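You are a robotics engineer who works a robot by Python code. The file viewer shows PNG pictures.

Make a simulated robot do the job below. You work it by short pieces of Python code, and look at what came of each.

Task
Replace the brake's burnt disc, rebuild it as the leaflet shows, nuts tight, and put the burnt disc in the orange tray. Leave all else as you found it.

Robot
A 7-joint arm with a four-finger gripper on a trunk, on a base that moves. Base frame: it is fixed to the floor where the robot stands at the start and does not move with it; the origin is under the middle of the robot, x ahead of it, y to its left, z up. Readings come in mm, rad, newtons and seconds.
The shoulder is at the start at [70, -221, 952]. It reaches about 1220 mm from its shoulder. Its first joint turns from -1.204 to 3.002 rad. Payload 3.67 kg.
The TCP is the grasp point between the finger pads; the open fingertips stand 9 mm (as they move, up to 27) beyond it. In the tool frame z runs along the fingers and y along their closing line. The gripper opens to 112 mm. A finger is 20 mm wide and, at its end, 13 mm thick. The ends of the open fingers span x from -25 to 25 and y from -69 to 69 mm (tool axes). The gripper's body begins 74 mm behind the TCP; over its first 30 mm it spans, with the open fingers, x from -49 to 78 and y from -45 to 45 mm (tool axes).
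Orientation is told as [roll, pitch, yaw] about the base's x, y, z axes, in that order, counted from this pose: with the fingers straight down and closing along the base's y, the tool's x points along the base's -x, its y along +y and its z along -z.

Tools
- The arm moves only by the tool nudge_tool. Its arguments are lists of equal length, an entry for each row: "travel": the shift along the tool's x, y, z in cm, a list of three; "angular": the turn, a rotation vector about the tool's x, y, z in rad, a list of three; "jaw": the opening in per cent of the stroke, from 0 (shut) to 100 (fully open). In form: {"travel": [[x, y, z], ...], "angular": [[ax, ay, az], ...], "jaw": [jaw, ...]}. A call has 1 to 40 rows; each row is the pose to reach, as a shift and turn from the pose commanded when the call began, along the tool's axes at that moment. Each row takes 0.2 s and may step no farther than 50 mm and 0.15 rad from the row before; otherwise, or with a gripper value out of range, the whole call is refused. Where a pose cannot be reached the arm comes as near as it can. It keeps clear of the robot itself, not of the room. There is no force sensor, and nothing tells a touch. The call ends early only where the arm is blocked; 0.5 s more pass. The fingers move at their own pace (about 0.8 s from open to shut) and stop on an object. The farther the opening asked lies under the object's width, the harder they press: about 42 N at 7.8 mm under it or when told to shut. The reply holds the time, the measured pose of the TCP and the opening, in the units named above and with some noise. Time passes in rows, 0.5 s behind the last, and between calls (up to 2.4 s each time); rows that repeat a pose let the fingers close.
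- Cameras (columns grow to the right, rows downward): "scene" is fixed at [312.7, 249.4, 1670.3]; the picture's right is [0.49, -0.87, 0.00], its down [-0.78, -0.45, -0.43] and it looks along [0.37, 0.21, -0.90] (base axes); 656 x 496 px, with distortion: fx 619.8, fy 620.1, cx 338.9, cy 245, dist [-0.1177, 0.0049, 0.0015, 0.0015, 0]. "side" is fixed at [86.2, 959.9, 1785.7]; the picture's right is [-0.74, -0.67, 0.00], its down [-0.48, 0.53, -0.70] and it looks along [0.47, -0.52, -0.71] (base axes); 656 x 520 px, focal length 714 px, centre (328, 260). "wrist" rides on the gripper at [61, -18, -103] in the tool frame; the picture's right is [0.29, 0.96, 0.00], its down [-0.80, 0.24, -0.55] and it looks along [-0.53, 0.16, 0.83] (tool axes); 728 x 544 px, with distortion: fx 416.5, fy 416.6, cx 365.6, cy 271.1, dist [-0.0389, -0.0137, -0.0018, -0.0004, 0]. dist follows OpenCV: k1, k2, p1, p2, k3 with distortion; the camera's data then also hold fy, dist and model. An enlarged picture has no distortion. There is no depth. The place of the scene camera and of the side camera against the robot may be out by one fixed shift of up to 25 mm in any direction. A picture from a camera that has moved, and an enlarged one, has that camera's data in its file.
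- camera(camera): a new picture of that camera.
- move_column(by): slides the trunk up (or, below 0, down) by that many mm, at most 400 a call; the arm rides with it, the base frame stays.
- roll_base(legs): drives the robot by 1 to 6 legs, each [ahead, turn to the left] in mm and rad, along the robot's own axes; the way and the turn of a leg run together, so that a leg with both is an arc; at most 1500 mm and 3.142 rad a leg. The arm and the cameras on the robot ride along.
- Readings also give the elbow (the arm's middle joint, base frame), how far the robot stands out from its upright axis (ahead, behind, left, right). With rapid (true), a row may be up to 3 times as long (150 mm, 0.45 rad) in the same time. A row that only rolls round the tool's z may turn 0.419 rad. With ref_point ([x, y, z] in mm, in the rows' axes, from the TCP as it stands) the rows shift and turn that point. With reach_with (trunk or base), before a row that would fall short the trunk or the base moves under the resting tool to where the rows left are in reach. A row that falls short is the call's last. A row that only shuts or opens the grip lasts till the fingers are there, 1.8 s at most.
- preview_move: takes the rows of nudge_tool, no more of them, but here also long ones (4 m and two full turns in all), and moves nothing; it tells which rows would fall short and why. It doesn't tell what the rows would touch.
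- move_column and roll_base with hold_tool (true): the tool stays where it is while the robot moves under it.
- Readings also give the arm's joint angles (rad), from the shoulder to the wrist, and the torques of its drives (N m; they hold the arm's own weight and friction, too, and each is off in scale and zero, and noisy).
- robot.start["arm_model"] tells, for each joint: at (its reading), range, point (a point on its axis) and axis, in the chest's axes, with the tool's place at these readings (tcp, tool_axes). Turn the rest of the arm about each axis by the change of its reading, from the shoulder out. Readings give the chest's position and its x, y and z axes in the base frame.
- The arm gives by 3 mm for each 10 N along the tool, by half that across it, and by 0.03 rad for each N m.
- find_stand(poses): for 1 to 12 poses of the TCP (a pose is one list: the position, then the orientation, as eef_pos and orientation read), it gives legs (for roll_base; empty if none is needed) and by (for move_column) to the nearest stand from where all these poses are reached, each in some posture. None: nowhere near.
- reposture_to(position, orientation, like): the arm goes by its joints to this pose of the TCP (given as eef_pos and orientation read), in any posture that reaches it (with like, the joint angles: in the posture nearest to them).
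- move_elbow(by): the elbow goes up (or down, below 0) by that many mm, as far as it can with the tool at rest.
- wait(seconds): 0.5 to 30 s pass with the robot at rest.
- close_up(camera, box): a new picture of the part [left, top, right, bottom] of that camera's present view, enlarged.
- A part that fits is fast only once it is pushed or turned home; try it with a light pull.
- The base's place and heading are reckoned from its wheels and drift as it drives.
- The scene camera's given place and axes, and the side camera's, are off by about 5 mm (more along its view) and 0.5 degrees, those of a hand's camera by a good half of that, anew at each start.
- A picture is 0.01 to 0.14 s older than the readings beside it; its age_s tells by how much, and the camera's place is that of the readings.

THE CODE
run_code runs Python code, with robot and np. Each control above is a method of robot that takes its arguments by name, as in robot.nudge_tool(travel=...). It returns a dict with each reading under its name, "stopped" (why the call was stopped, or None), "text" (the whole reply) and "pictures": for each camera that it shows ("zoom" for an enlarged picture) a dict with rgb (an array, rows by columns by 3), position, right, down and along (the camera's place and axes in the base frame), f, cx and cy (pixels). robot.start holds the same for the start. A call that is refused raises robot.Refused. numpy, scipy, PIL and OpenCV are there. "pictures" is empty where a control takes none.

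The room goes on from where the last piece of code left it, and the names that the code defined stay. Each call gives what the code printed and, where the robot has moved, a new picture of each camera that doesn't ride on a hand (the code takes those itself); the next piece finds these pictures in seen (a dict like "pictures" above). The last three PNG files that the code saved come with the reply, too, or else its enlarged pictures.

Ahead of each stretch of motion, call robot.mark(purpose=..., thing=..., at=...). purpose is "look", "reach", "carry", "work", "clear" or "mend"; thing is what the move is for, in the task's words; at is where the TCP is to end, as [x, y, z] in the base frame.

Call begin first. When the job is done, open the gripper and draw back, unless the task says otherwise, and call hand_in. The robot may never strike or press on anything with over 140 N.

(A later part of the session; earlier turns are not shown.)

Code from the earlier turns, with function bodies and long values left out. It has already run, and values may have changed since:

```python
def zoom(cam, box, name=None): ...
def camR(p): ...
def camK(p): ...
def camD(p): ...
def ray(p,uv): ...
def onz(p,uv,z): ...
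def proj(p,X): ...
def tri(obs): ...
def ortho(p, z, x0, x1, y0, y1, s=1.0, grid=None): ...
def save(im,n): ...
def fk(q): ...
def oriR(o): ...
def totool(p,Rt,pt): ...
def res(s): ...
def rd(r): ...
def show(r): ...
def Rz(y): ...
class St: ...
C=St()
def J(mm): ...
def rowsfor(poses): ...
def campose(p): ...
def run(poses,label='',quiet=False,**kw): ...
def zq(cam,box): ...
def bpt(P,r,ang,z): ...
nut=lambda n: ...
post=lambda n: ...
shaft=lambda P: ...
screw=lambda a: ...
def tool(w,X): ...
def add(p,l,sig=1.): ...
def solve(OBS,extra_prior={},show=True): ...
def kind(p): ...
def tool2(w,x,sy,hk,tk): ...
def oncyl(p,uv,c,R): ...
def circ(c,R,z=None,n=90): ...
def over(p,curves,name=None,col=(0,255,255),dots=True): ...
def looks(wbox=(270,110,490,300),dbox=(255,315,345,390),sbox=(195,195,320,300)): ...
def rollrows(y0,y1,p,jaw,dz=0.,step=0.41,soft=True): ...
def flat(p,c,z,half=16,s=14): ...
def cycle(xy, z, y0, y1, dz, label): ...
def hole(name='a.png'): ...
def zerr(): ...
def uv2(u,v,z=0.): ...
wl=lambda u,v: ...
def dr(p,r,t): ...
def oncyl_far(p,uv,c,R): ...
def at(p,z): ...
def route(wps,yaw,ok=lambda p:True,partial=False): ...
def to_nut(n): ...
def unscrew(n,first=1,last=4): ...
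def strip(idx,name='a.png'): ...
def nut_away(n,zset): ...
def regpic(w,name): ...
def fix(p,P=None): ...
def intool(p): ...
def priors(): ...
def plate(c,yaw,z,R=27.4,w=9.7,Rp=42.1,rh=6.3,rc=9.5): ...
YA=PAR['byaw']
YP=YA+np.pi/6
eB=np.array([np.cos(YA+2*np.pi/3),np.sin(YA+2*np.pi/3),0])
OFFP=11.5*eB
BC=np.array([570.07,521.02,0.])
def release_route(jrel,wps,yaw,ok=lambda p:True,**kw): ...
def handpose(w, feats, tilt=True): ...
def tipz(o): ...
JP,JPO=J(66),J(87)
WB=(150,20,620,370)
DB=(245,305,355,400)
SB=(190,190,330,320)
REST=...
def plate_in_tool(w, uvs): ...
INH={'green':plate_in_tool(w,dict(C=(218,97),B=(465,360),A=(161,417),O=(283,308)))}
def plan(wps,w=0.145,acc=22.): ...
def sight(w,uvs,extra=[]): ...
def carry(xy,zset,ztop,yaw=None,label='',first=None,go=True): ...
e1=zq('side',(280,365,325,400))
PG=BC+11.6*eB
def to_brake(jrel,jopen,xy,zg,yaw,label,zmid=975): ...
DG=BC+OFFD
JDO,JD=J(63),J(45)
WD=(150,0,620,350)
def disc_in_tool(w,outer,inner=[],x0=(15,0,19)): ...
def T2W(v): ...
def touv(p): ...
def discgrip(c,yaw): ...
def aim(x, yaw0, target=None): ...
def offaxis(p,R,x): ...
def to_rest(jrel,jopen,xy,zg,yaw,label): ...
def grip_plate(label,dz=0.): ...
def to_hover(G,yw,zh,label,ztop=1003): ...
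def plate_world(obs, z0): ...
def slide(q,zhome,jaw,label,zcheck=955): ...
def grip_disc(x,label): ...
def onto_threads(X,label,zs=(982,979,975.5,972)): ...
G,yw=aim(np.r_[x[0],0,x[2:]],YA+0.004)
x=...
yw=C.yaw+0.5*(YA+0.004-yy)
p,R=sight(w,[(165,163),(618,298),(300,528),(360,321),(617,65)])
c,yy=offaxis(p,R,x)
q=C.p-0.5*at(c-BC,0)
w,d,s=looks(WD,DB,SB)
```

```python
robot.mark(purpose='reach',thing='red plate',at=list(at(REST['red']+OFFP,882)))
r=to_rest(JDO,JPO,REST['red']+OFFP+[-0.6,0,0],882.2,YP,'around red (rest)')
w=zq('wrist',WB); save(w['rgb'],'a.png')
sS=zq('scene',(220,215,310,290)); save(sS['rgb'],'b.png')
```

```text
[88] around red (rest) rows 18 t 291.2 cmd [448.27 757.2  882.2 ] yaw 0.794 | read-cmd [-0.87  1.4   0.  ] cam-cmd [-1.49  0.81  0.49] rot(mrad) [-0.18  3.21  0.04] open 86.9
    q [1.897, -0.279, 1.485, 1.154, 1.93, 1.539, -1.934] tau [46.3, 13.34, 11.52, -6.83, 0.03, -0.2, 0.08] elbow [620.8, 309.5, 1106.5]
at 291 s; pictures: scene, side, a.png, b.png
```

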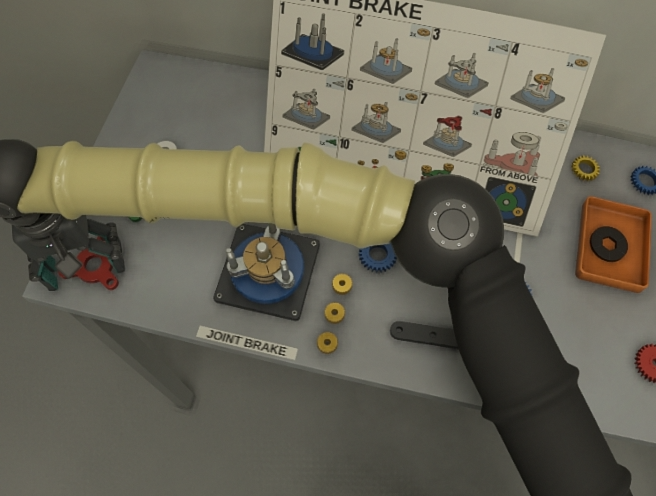

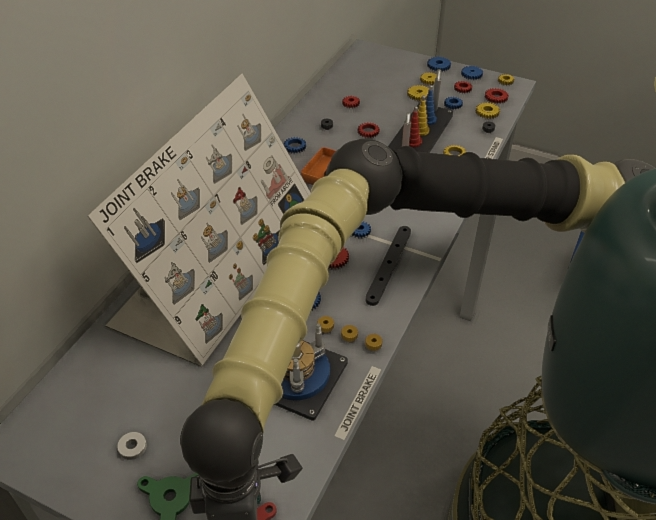

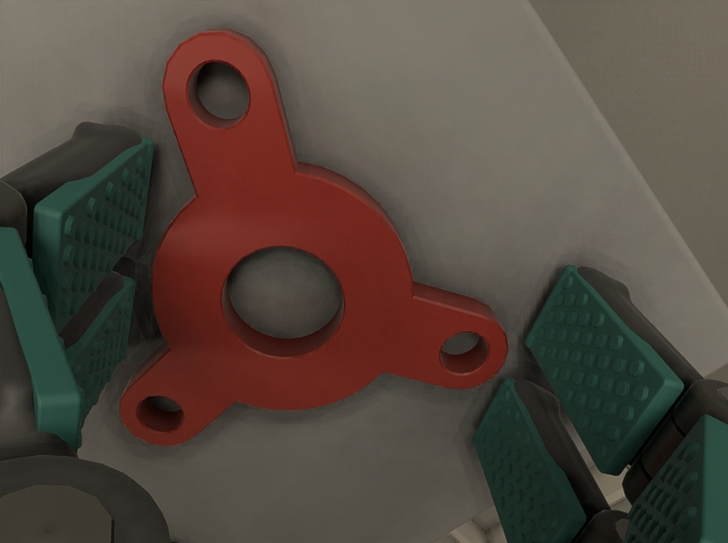

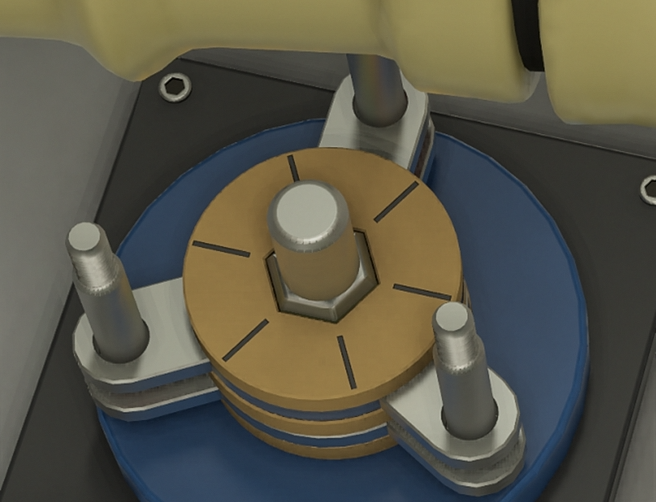

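```python
x=plate_in_tool(w,dict(C=(218,93),B=(464,353),A=(160,413),O=(283,301)))
C_=C.p.copy(); q=C.p+T2W([0.4*x[0],0,0]); r=run([(q,C.yaw,JP),(q,C.yaw,JP)],'grip red (rest)'); assert 76<r['opening']<79
robot.mark(purpose='carry',thing='red plate',at=list(at(PG,938)))
r=to_hover(PG,YP+x[5]/1000,984,'red over studs')
w,d,s=looks(WB,DB,SB)
```

```text
plate in tool [  0.61 -12.17  15.87  -5.    -2.37  -0.04] res 1.8
[89] grip red (rest) rows 2 t 292.0 cmd [448.1  757.02 882.2 ] yaw 0.794 | read-cmd [-0.5   1.88 -0.4 ] cam-cmd [-1.2   1.24  0.18] rot(mrad) [-0.64  2.95  0.36] open 77.6
    q [1.895, -0.279, 1.485, 1.152, 1.93, 1.539, -1.934] tau [47.08, 13.16, 9.67, -7.12, 0.2, 0.09, 0.0] elbow [618.6, 308.9, 1105.0]
[90] red over studs rows 13 t 295.0 cmd [561.8  529.15 984.  ] yaw 0.794 | read-cmd [-2.4   0.55  0.9 ] cam-cmd [-2.35 -0.91  0.82] rot(mrad) [ 0.21 -0.14 -0.06] open 77.6
    q [2.019, 0.222, 1.564, 1.7, 2.016, 1.604, -1.862] tau [46.98, 6.25, 13.13, -9.39, 0.24, 0.01, 0.06] elbow [761.5, 93.1, 1177.8]
at 295 s; pictures: scene, side, a.png, b.png, c.png
```

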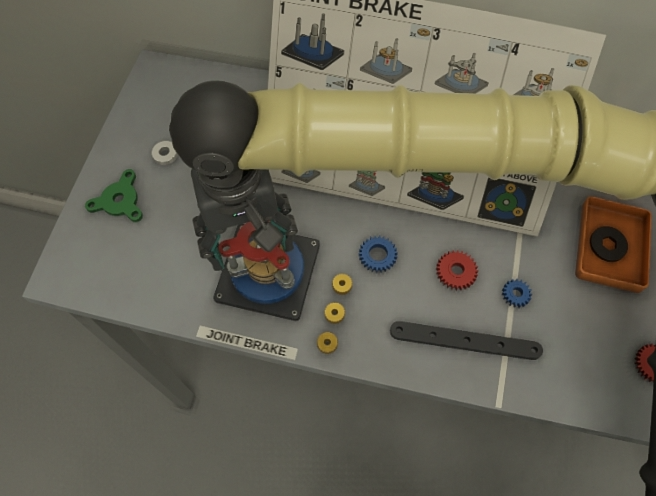

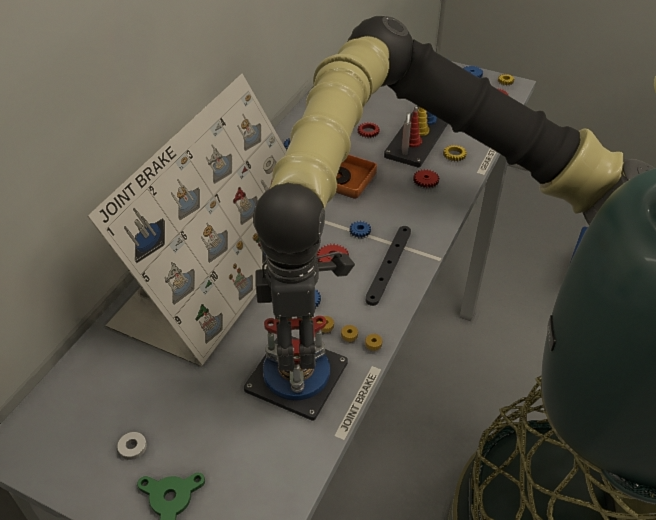

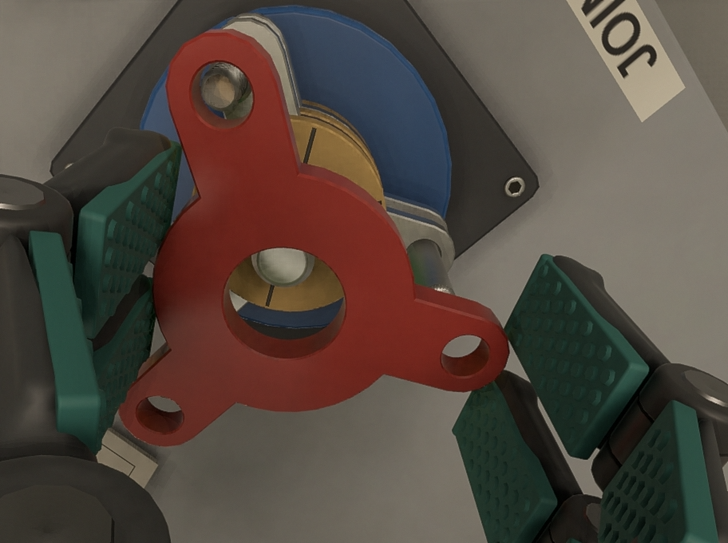

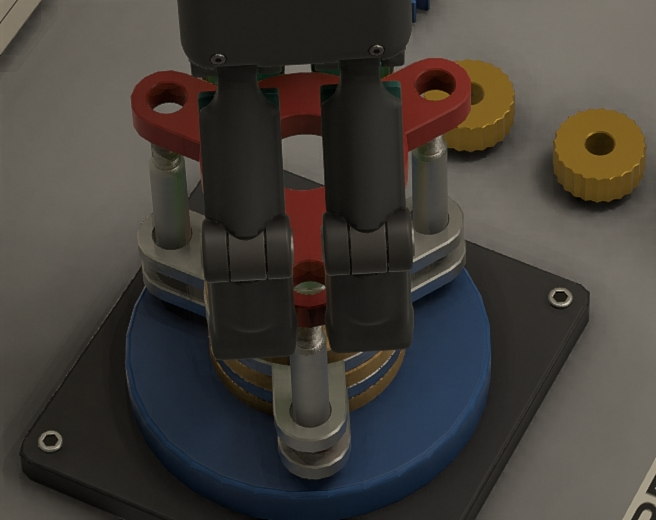

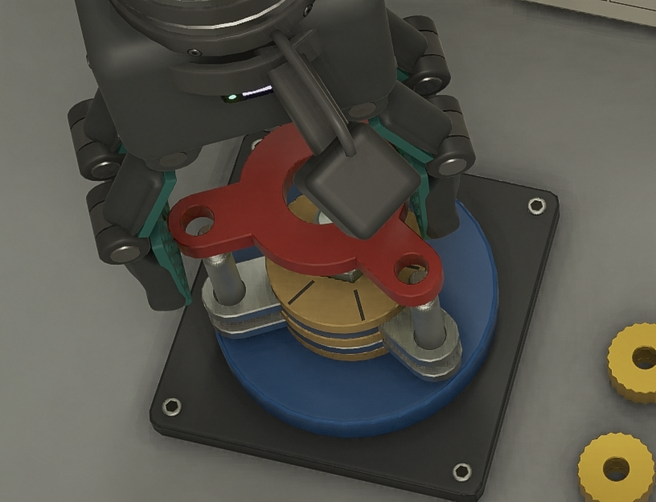

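```python
x=INH['red']=plate_in_tool(w,dict(C=(222,94),B=(465,356),A=(160,414),O=(284,303)))
X=plate_world([(d,'A',(166,97)),(d,'C',(435,84)),(s,'B',(197,220)),(s,'C',(411,269))],969)
def onto_threads(X,label,zs=(983,980,976.5,973),g=0.6):
    assert np.linalg.norm(X[:2]-BC[:2])<3.5 and abs(X[3]-YA)<0.03
    dy=-(X[3]-YA)*0.8; q=C.p-g*at(X[:2]-BC[:2],0)+dy*11.7*np.array([-eB[1],eB[0],0])
    return run([(at(q,z),C.yaw+dy,JP) for z in zs],label)
r=onto_threads(X,'red on threads',g=0.7)
w,d,s=looks(WB,DB,SB)
```

```text
plate in tool [  0.5  -11.78  15.46  -4.44  -3.59   9.18] res 1.5
plate off axis [-2.25  0.24] top z 969.83 yaw err mrad -9.5 res 0.7
[91] red on threads rows 4 t 296.3 cmd [563.31 528.92 973.  ] yaw 0.802 | read-cmd [-1.61  1.48  0.1 ] cam-cmd [-2.25 -0.45  0.1 ] rot(mrad) [0.38 0.75 2.87] open 77.6
    q [2.005, 0.225, 1.555, 1.709, 2.002, 1.593, -1.871] tau [46.68, 5.98, 12.52, -8.59, 0.15, -0.01, 0.13] elbow [763.4, 95.4, 1168.4]
at 296 s; pictures: scene, side, a.png, b.png, c.png
```

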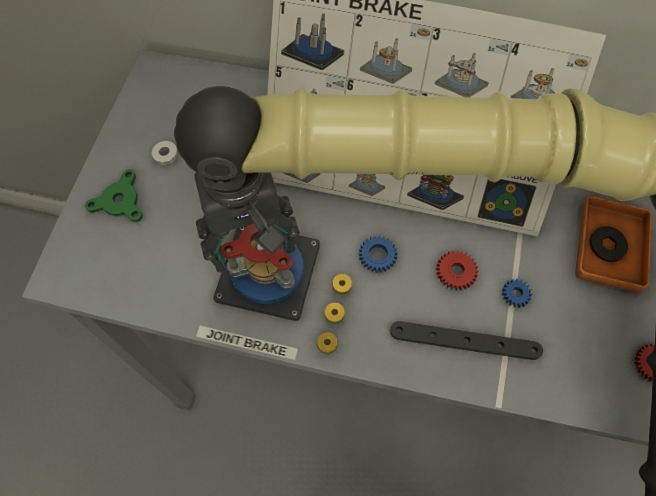

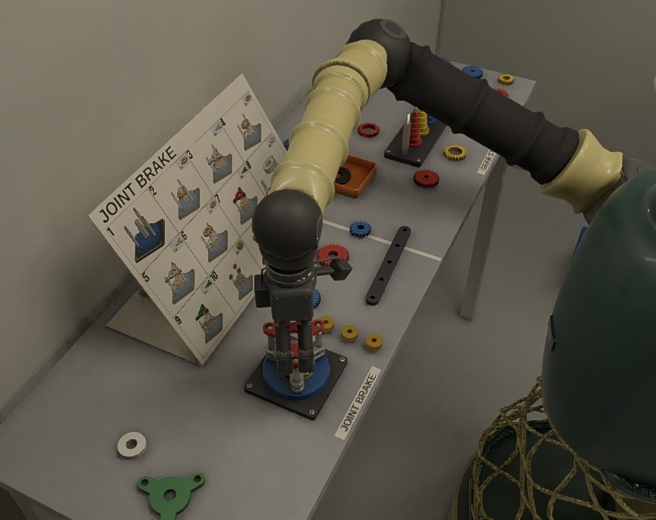

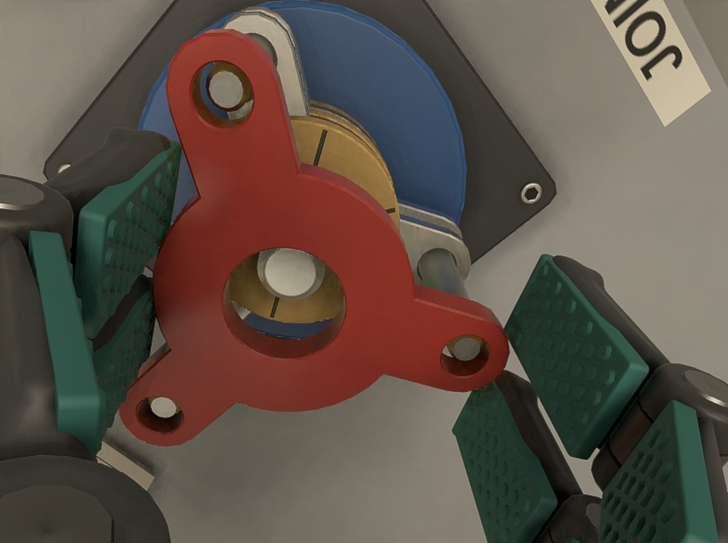

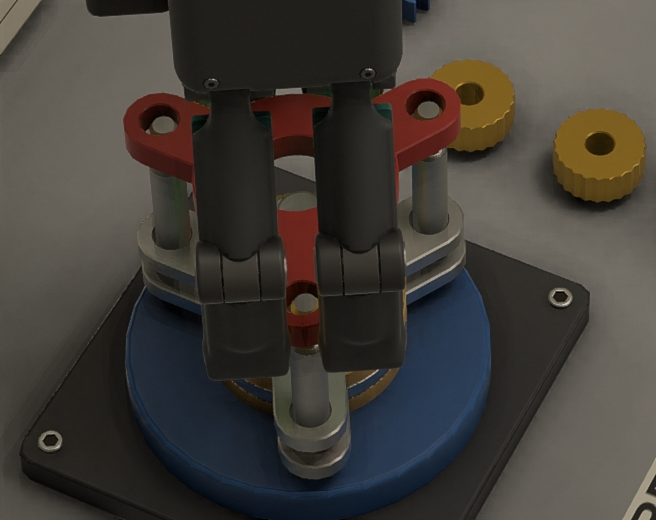

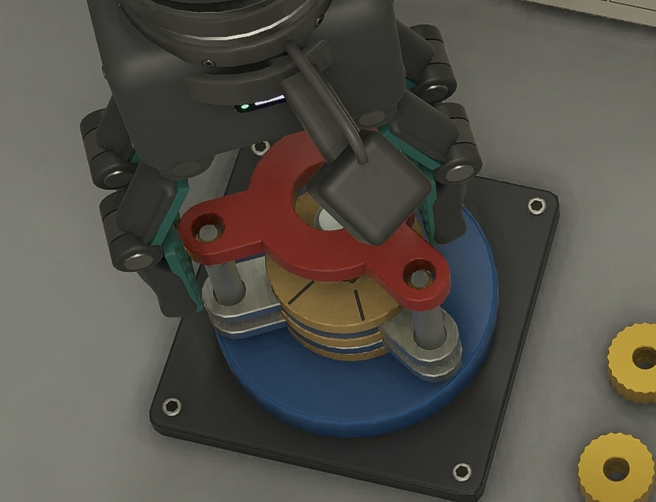

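```python
p,R=sight(w,[(226,89),(467,349),(164,407),(289,272),(531,193)]); c,yy=offaxis(p,R,x); print('yaw err',yy-YP)
assert np.linalg.norm((c-BC)[:2])<2
r=slide(C.p-0.7*at(c-BC,0),923.8+x[2]-1.3,JP,'red',zcheck=956)
w,d,s=looks(WB,DB,SB)
```

```text
TCP by sight - cmd [-0.53  0.98  0.61] rot [ 0.62 -1.04  1.42] res 2.1
part centre off axis [0.85 0.34] top z 958.15 yaw 0.7938
yaw err -0.00020553807324286133
[92] red shoulder rows 4 t 297.5 cmd [562.71 528.68 959.  ] yaw 0.802 | read-cmd [0.19 0.52 0.9 ] cam-cmd [-1.93 -0.14  1.86] rot(mrad) [0.44 2.14 1.81] open 77.6
    q [1.995, 0.229, 1.546, 1.723, 1.99, 1.578, -1.864] tau [45.94, 5.98, 13.2, -8.8, 0.06, -0.05, 0.03] elbow [768.1, 94.4, 1164.4]
[93] red home rows 5 t 298.8 cmd [562.71 528.68 937.96] yaw 0.802 | read-cmd [-0.91  0.32  0.94] cam-cmd [ 0.02 -0.56  0.84] rot(mrad) [-2.77  1.49  2.06] open 77.6
    q [1.976, 0.23, 1.529, 1.74, 1.969, 1.555, -1.855] tau [44.31, 6.01, 13.65, -7.81, 0.16, -0.03, 0.07] elbow [771.2, 97.3, 1154.3]
at 299 s; pictures: scene, side, a.png, b.png, c.png
```

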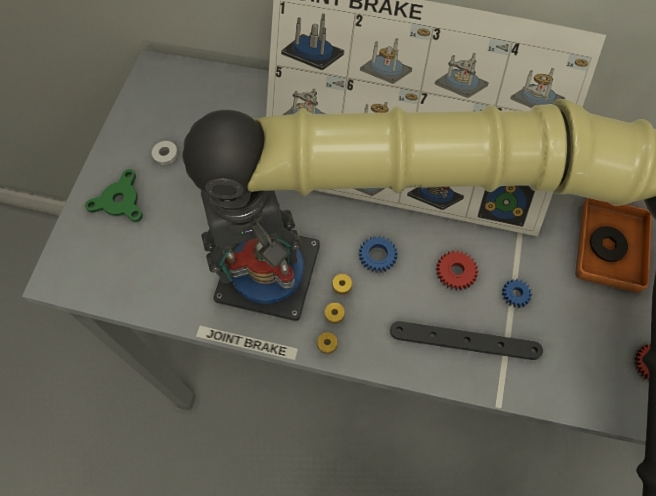

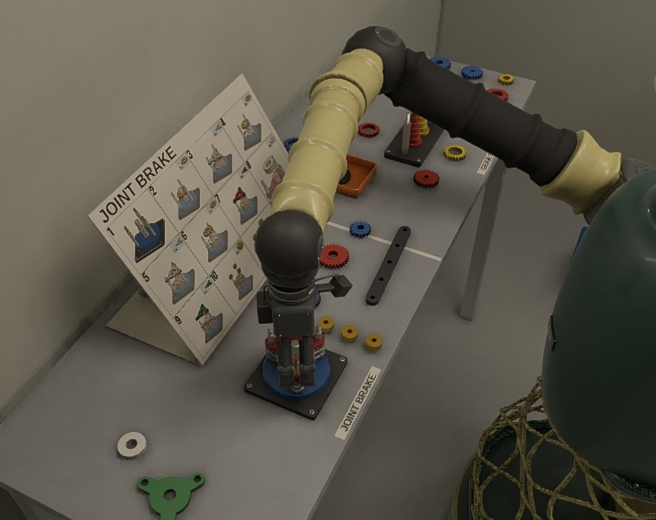

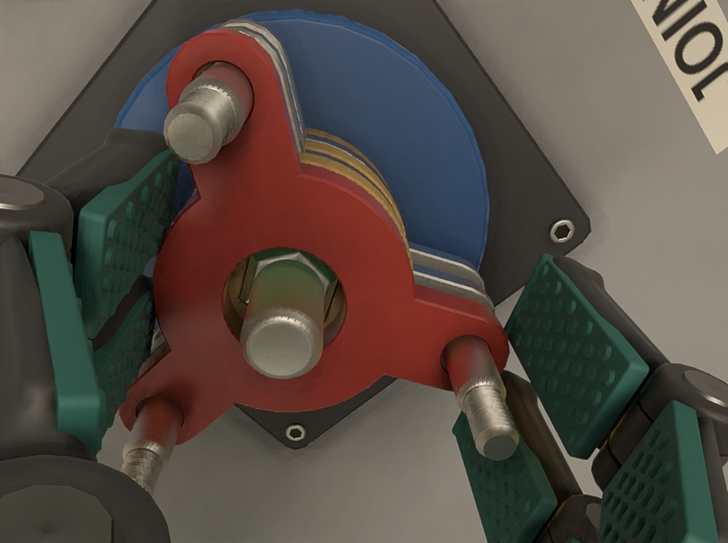

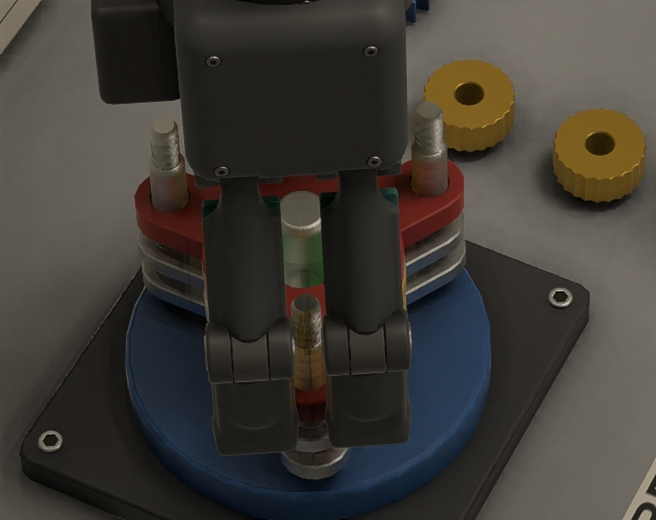

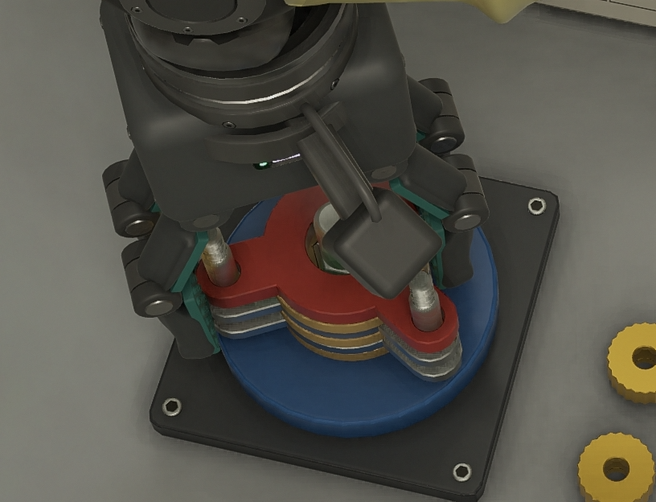

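```python
robot.mark(purpose='reach',thing='spacer',at=list(at(REST['spacer'],887)))
r=to_rest(JPO,J(48),REST['spacer']+[-0.8,-0.2,0],886.6,YP,'around spacer (rest)')
w=zq('wrist',WB); save(w['rgb'],'a.png')
dS=zq('side',(255,315,345,390)); save(dS['rgb'],'b.png')
```

```text
[94] around spacer (rest) rows 17 t 302.8 cmd [664.14 770.24 886.6 ] yaw 0.794 | read-cmd [-0.34  1.56 -0.2 ] cam-cmd [-1.14 -0.55  0.7 ] rot(mrad) [0.04 0.05 2.18] open 48.0
    q [1.831, -0.209, 1.45, 0.836, 1.874, 1.614, -2.311] tau [53.18, 10.71, 9.97, -6.38, 0.19, -0.08, -0.08] elbow [655.3, 290.0, 1077.5]
at 303 s; pictures: scene, side, a.png, b.png
```

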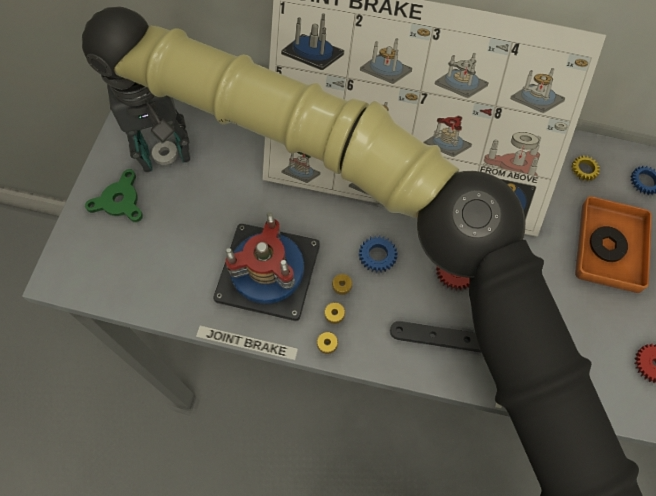

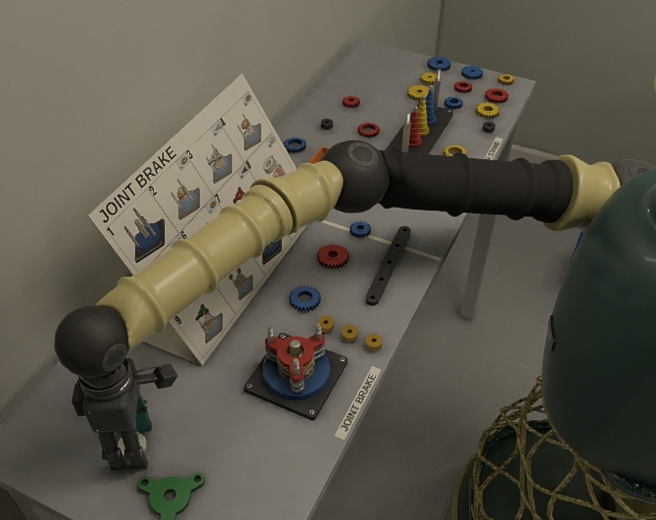

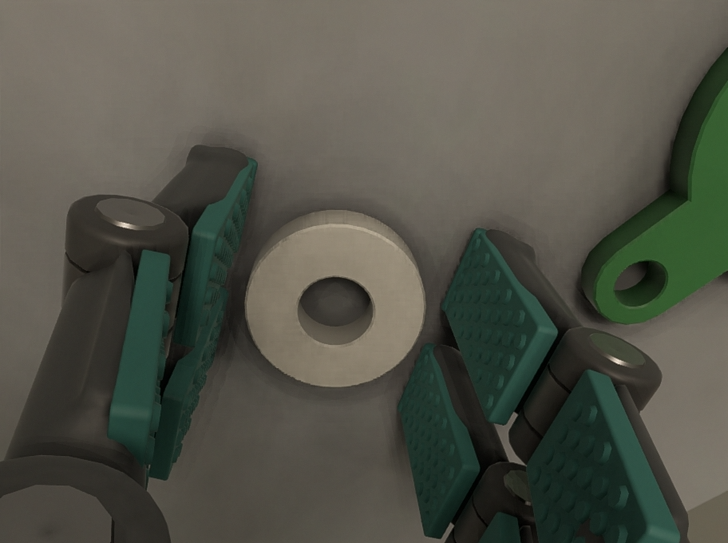

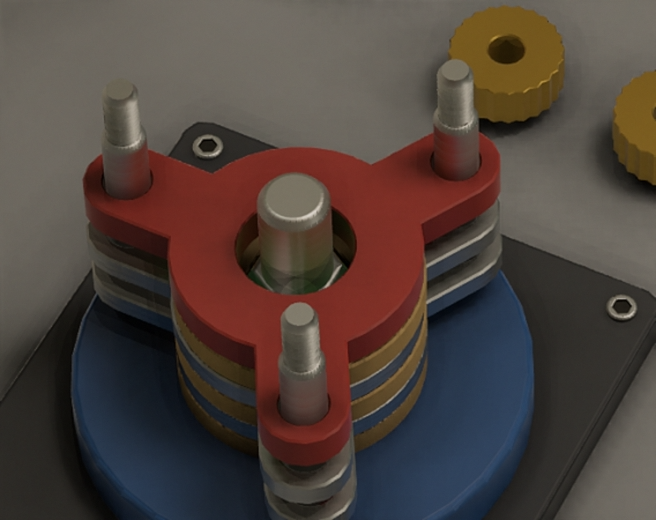

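```python
sS=zq('scene',(210,205,310,295)); save(sS['rgb'],'a.png')
e2=zq('side',(280,365,325,400))
save(np.hstack([e1['rgb'],e2['rgb']]),'b.png')
```

```text
at 303 s; pictures: a.png, b.png
```

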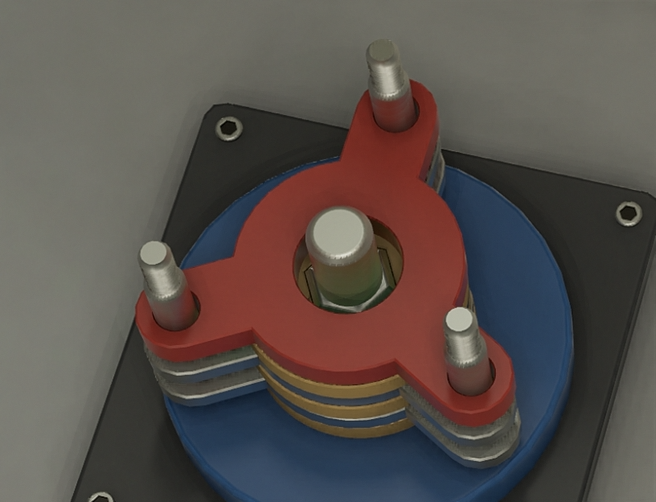

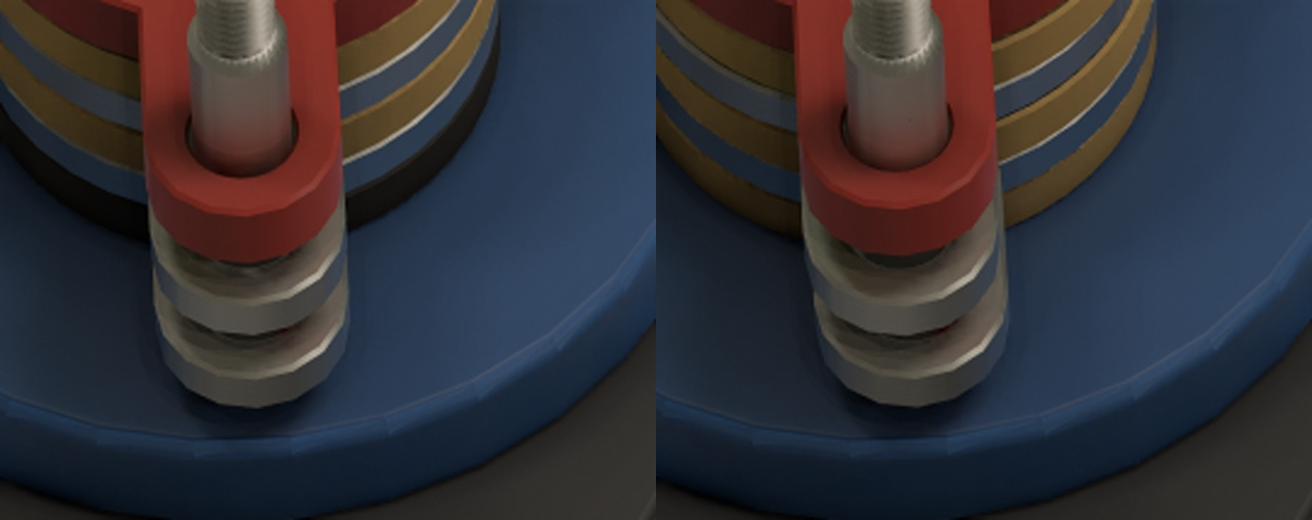

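```python
r=run([(C.p.copy(),C.yaw,J(28))],'grip spacer (rest)'); assert 37<r['opening']<40
robot.mark(purpose='carry',thing='spacer',at=list(at(BC,953)))
r=to_hover(BC+[0.5,0,0],YP,975.5,'spacer over shaft',ztop=1005)
w,d,s=looks(WB,DB,SB)
```

```text
[95] grip spacer (rest) rows 1 t 303.4 cmd [664.14 770.24 886.6 ] yaw 0.794 | read-cmd [0.06 1.46 0.2 ] cam-cmd [-0.74 -0.58  1.08] rot(mrad) [-0.25  0.13  1.98] open 38.7
    q [1.831, -0.209, 1.452, 0.834, 1.874, 1.614, -2.313] tau [52.83, 9.53, 8.36, -5.53, 0.24, -0.29, 0.03] elbow [655.3, 290.0, 1077.5]
[96] spacer over shaft rows 15 t 306.9 cmd [570.57 521.02 975.5 ] yaw 0.794 | read-cmd [ 0.23 -0.32  0.  ] cam-cmd [-0.2  -2.04 -0.57] rot(mrad) [-1.12  0.11  2.46] open 38.7
    q [2.005, 0.248, 1.559, 1.723, 2.0, 1.599, -1.869] tau [45.65, 5.33, 12.33, -7.19, -0.01, -0.04, -0.07] elbow [770.8, 85.4, 1166.0]
at 307 s; pictures: scene, side, a.png, b.png, c.png
```

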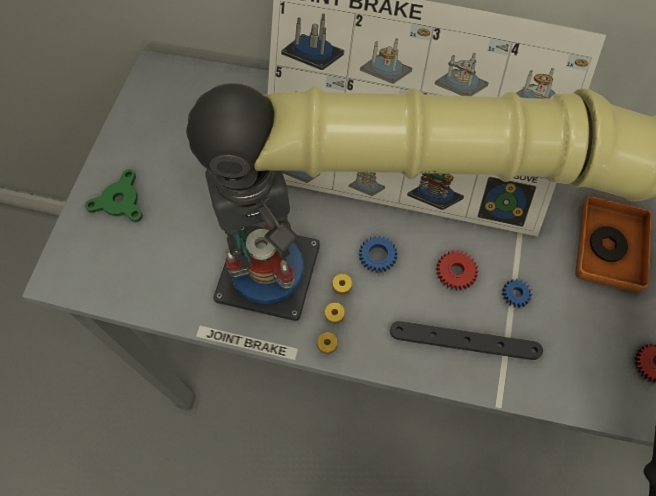

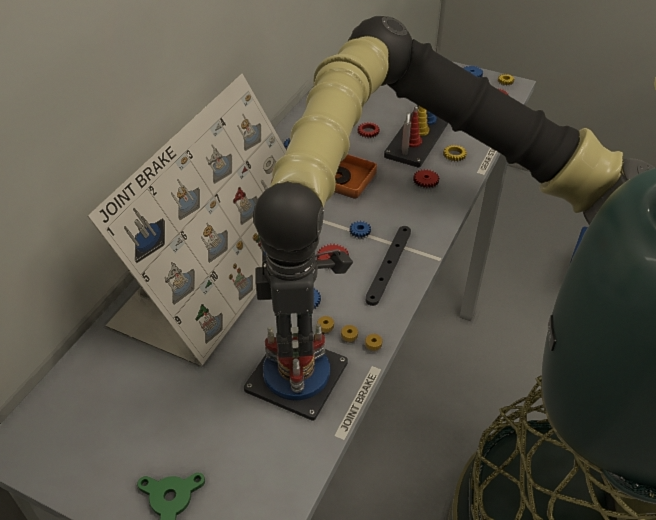

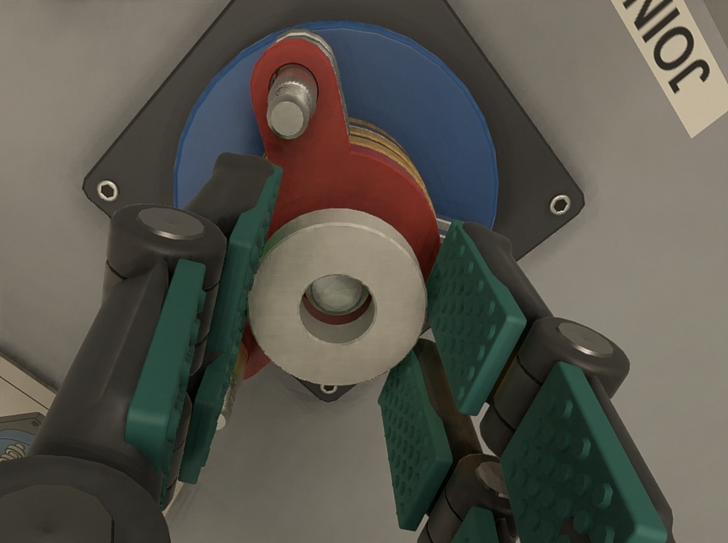

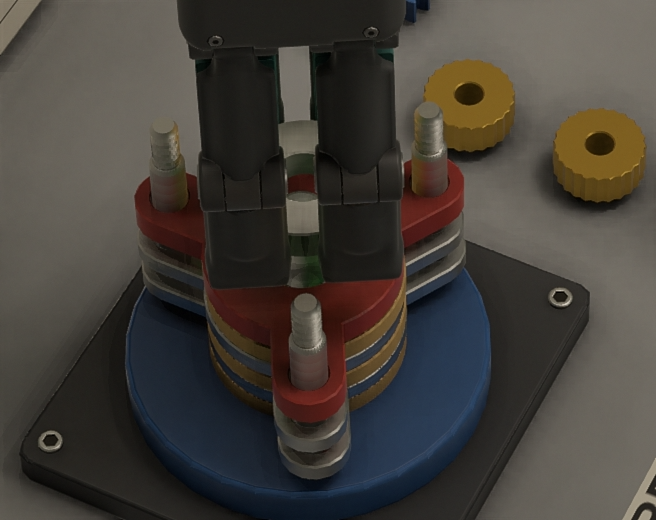

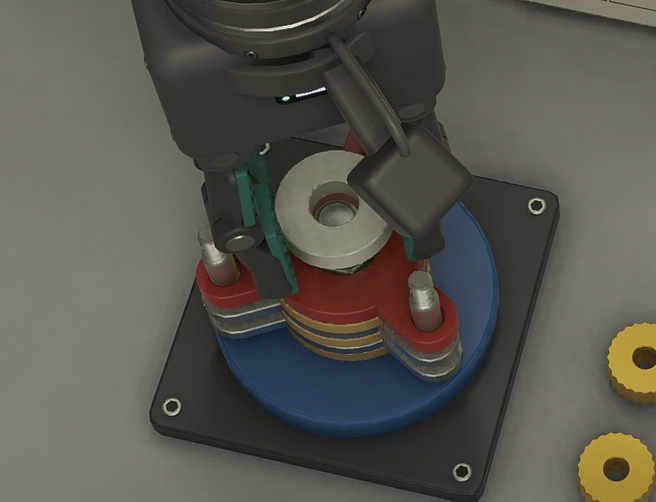

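```python
p,R=sight(w,[(286,119),(337,288),(107,190),(560,204),(329,387)])
xs=onz(intool(w),(337.5,308),19.6); print('spacer in tool',xs)
c,_=offaxis(p,R,np.r_[xs,0,0,0]); c2=onz(fix(s),(334,204),c[2]); print('scene says',(c2-BC)[:2])
e=0.5*(c+c2)-BC; assert np.linalg.norm(e[:2])<2
q=C.p-0.7*at(e,0)
r=run([(at(q,z),C.yaw,C.jaw) for z in (974,971.5,969,966)],'spacer on shaft')
if zerr()<2.5: r=run(plan([dict(p=at(q,958),v=6),dict(p=at(q,933.9+19.6-1.3),v=4)]),'spacer home')
w,d,s=looks(WB,DB,SB)
```

```text
TCP by sight - cmd [-0.45 -0.53 -0.47] rot [ 0.69 -2.62  0.09] res 1.7
spacer in tool [ 1.06  0.03 19.6 ]
part centre off axis [-0.67 -1.25] top z 955.43 yaw 0.7941
scene says [-0.25 -1.13]
[97] spacer on shaft rows 4 t 307.9 cmd [570.89 521.85 966.  ] yaw 0.794 | read-cmd [-0.19  0.15 -0.4 ] cam-cmd [-1.41 -1.15 -0.02] rot(mrad) [-0.77 -0.75  2.08] open 38.7
    q [1.997, 0.246, 1.55, 1.728, 1.991, 1.59, -1.866] tau [45.61, 4.7, 13.1, -8.62, 0.16, -0.1, 0.03] elbow [770.5, 84.4, 1163.4]
[98] spacer home rows 4 t 309.0 cmd [570.89 521.85 952.2 ] yaw 0.794 | read-cmd [0.61 1.65 1.  ] cam-cmd [-2.14  0.07  1.01] rot(mrad) [-0.64 -1.51  2.36] open 38.7
    q [1.986, 0.246, 1.541, 1.738, 1.977, 1.576, -1.861] tau [45.85, 2.66, 11.72, -9.02, -0.16, -0.51, 0.03] elbow [771.8, 84.2, 1160.0]
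at 309 s; pictures: scene, side, a.png, b.png, c.png
```

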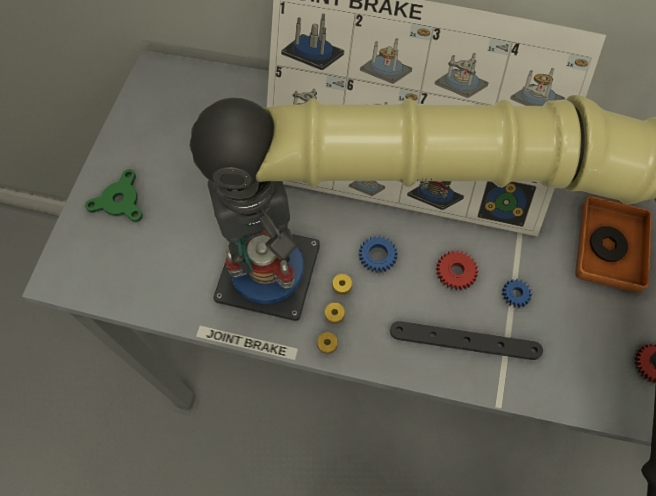

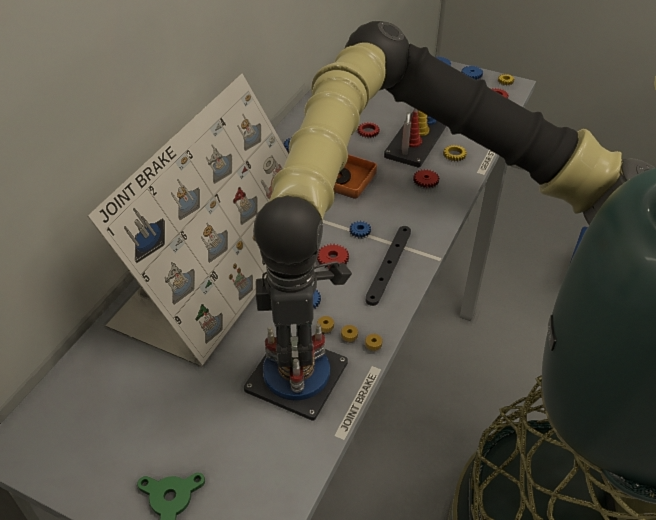

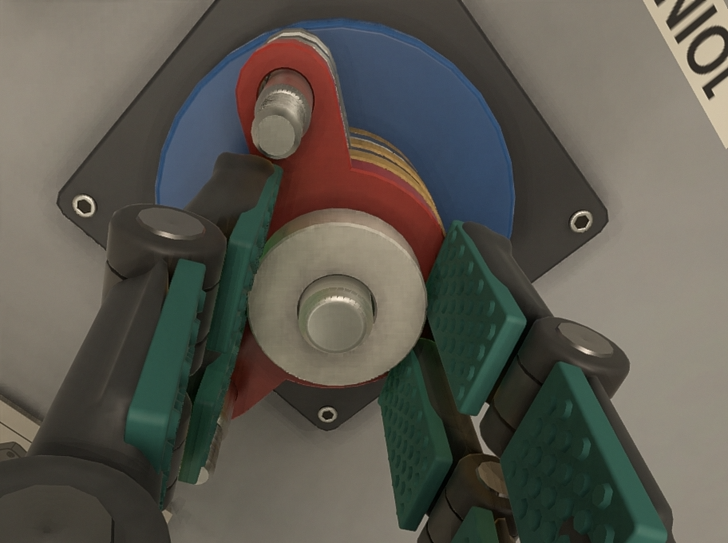

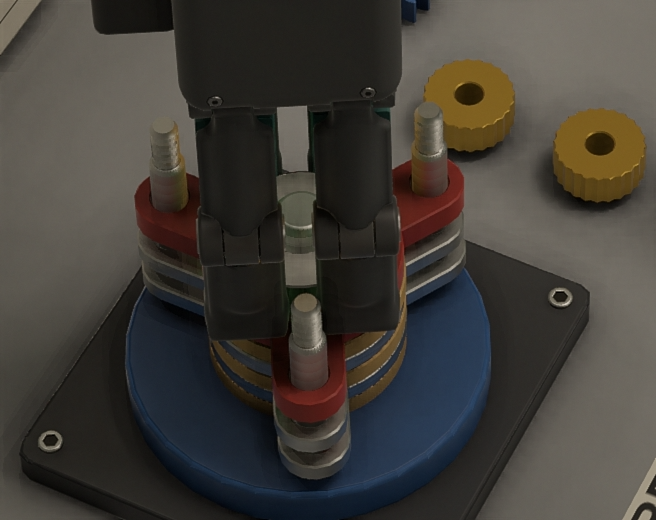

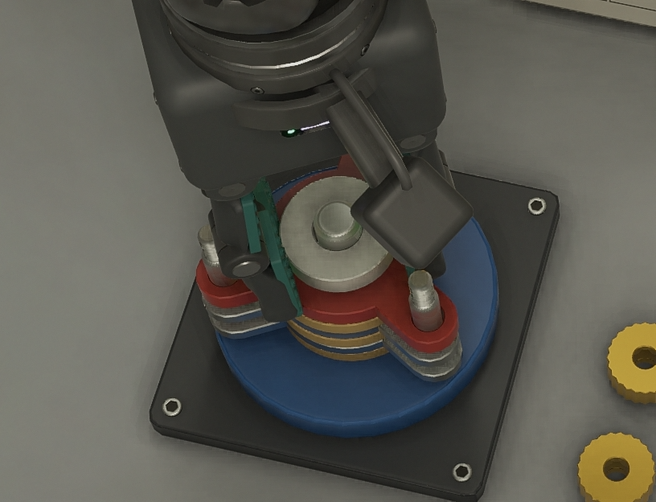

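```python
robot.mark(purpose='reach',thing='green plate',at=list(at(REST['green']+OFFP,882)))
r=to_rest(J(44.5),JPO,REST['green']+OFFP+[0.2,-0.7,0],881.6,YP,'around green (rest)')
w=zq('wrist',WB); save(w['rgb'],'a.png')
dS=zq('side',(255,315,345,390)); save(dS['rgb'],'b.png')
```

```text
[99] around green (rest) rows 17 t 313.3 cmd [553.47 791.67 881.6 ] yaw 0.794 | read-cmd [0.63 1.93 1.2 ] cam-cmd [-0.39 -0.27  0.78] rot(mrad) [-1.96 -3.04  2.63] open 86.3
    q [1.85, -0.293, 1.463, 0.909, 1.894, 1.588, -2.157] tau [50.86, 10.07, 9.8, -6.21, 0.24, -0.07, 0.0] elbow [620.5, 314.7, 1081.9]
at 313 s; pictures: scene, side, a.png, b.png
```

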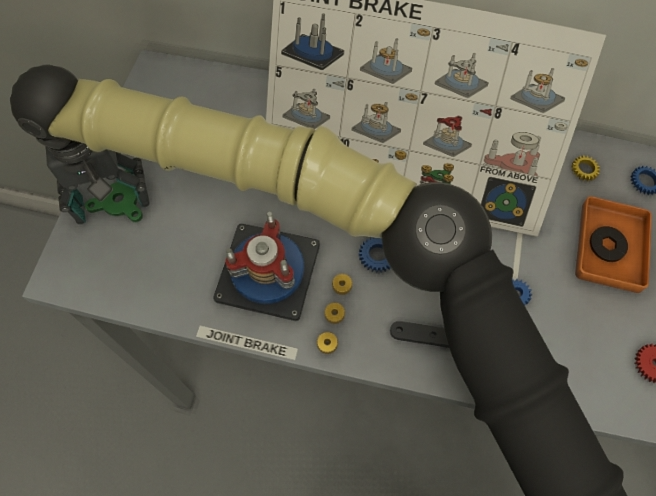

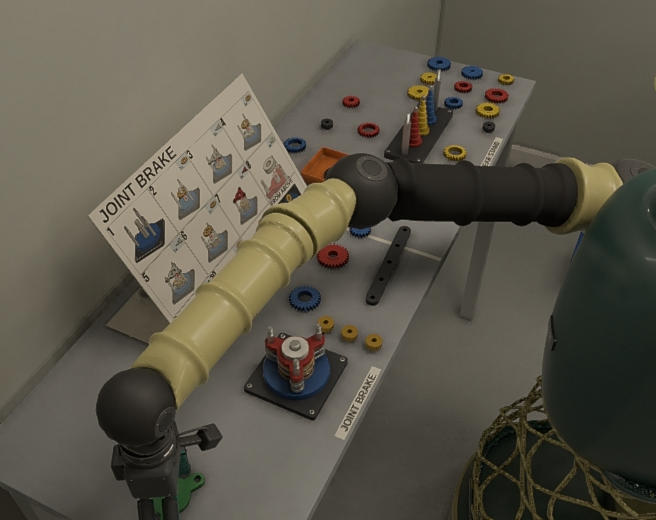

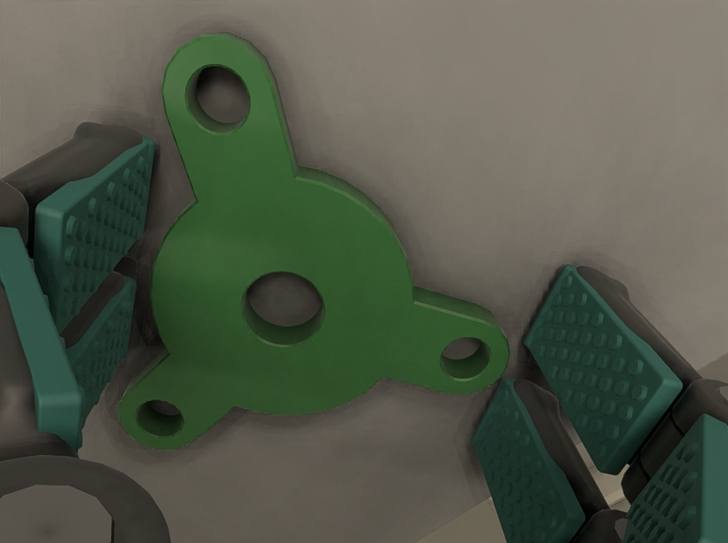

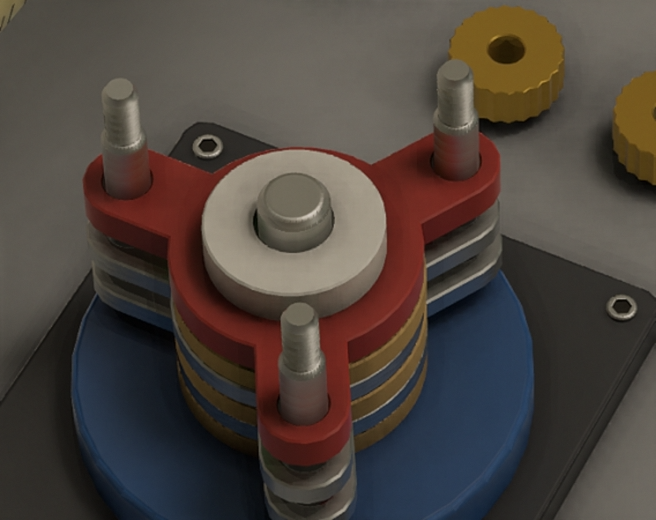

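```python
x=plate_in_tool(w,dict(C=(218,98),B=(465,359),A=(160,418),O=(283,307)))
r=run([(C.p.copy(),C.yaw,JP)],'grip green (rest)'); assert 76<r['opening']<79
robot.mark(purpose='carry',thing='green plate',at=list(at(PG,957)))
r=to_hover(PG+[0.6,0,0],YP+x[5]/1000,984,'green over studs')
w,d,s=looks(WB,DB,SB)
```

```text
plate in tool [ -0.01 -11.88  14.57  -7.55  -0.72   0.72] res 1.3
[100] grip green (rest) rows 1 t 313.9 cmd [553.47 791.67 881.6 ] yaw 0.794 | read-cmd [-0.27  0.63  0.  ] cam-cmd [-1.37 -0.61  0.37] rot(mrad) [ 0.42 -1.48  3.03] open 77.6
    q [1.85, -0.293, 1.464, 0.909, 1.894, 1.588, -2.157] tau [50.33, 10.3, 8.37, -6.83, -0.17, -0.03, 0.03] elbow [620.5, 314.7, 1081.9]
[101] green over studs rows 13 t 317.0 cmd [562.4  529.15 984.  ] yaw 0.795 | read-cmd [ 0.6  -0.25  1.1 ] cam-cmd [-0.21 -0.53  0.38] rot(mrad) [-0.54 -3.63  1.22] open 77.6
    q [2.014, 0.223, 1.567, 1.698, 2.009, 1.609, -1.864] tau [45.34, 5.88, 12.09, -8.03, 0.16, -0.05, 0.02] elbow [763.2, 94.4, 1171.6]
at 317 s; pictures: scene, side, a.png, b.png, c.png
```

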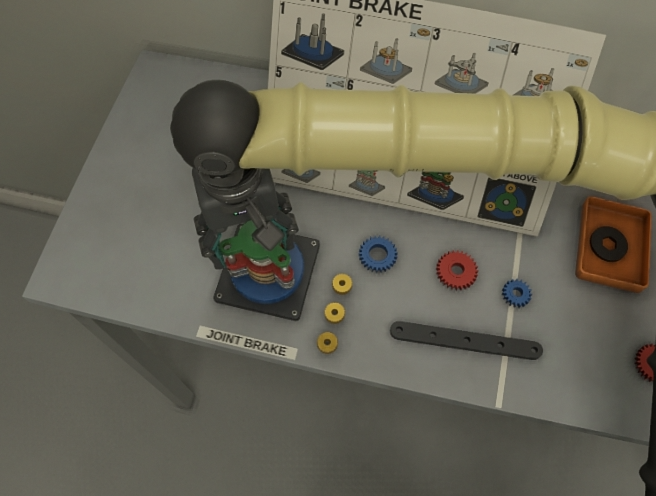

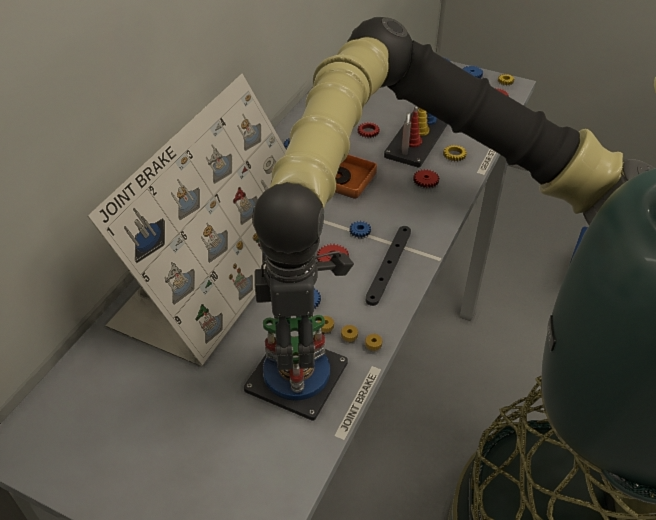

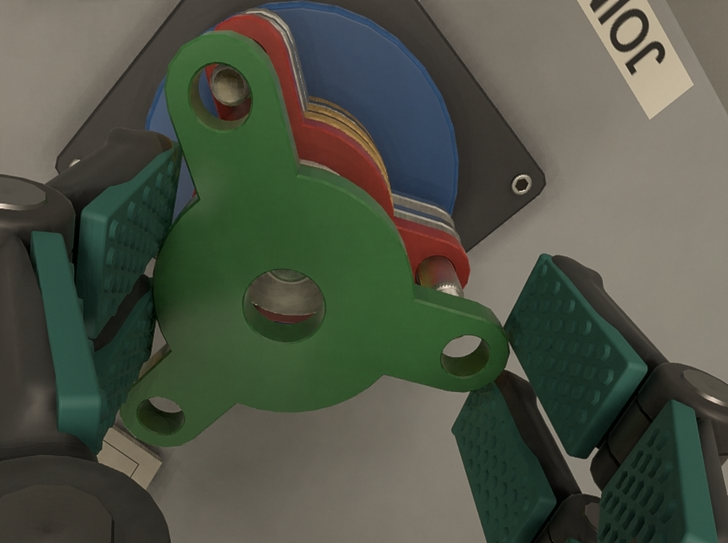

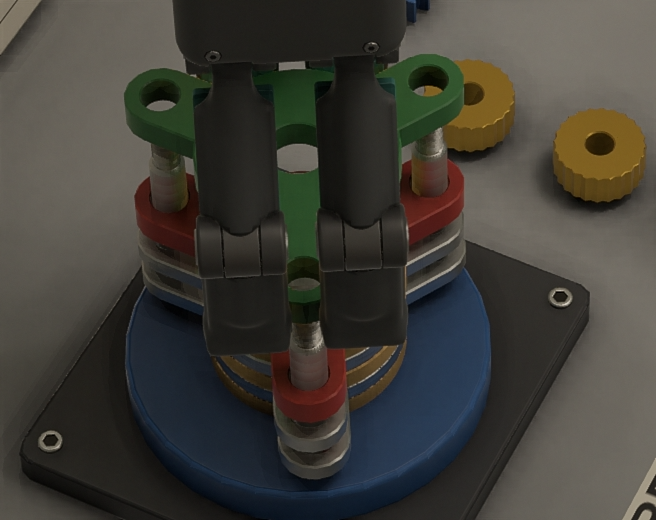

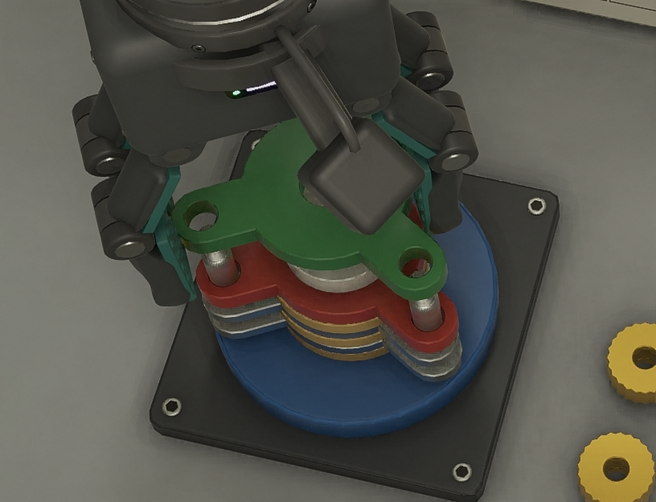

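```python
x=INH['green']=plate_in_tool(w,dict(C=(220,96),B=(465,356),A=(161,415),O=(284,305)))
X=plate_world([(d,'A',(160,94)),(d,'C',(429,79)),(s,'B',(201,215)),(s,'C',(415,262))],969)
r=onto_threads(X,'green on threads',zs=(982,978.5,975,971),g=0.6)
w,d,s=looks(WB,DB,SB)
```

```text
plate in tool [  0.22 -11.77  15.43  -5.    -0.24   2.44] res 0.8
plate off axis [-0.1   0.26] top z 969.98 yaw err mrad -1.8 res 1.1
[102] green on threads rows 4 t 318.1 cmd [562.44 528.98 971.  ] yaw 0.796 | read-cmd [-0.94  1.52  0.1 ] cam-cmd [ 0.14 -0.64 -0.22] rot(mrad) [ 0.42 -1.97  0.39] open 77.6
    q [2.002, 0.225, 1.557, 1.712, 1.997, 1.595, -1.859] tau [45.15, 6.46, 11.95, -8.01, 0.05, -0.14, 0.07] elbow [766.8, 94.2, 1167.5]
at 318 s; pictures: scene, side, a.png, b.png, c.png
```

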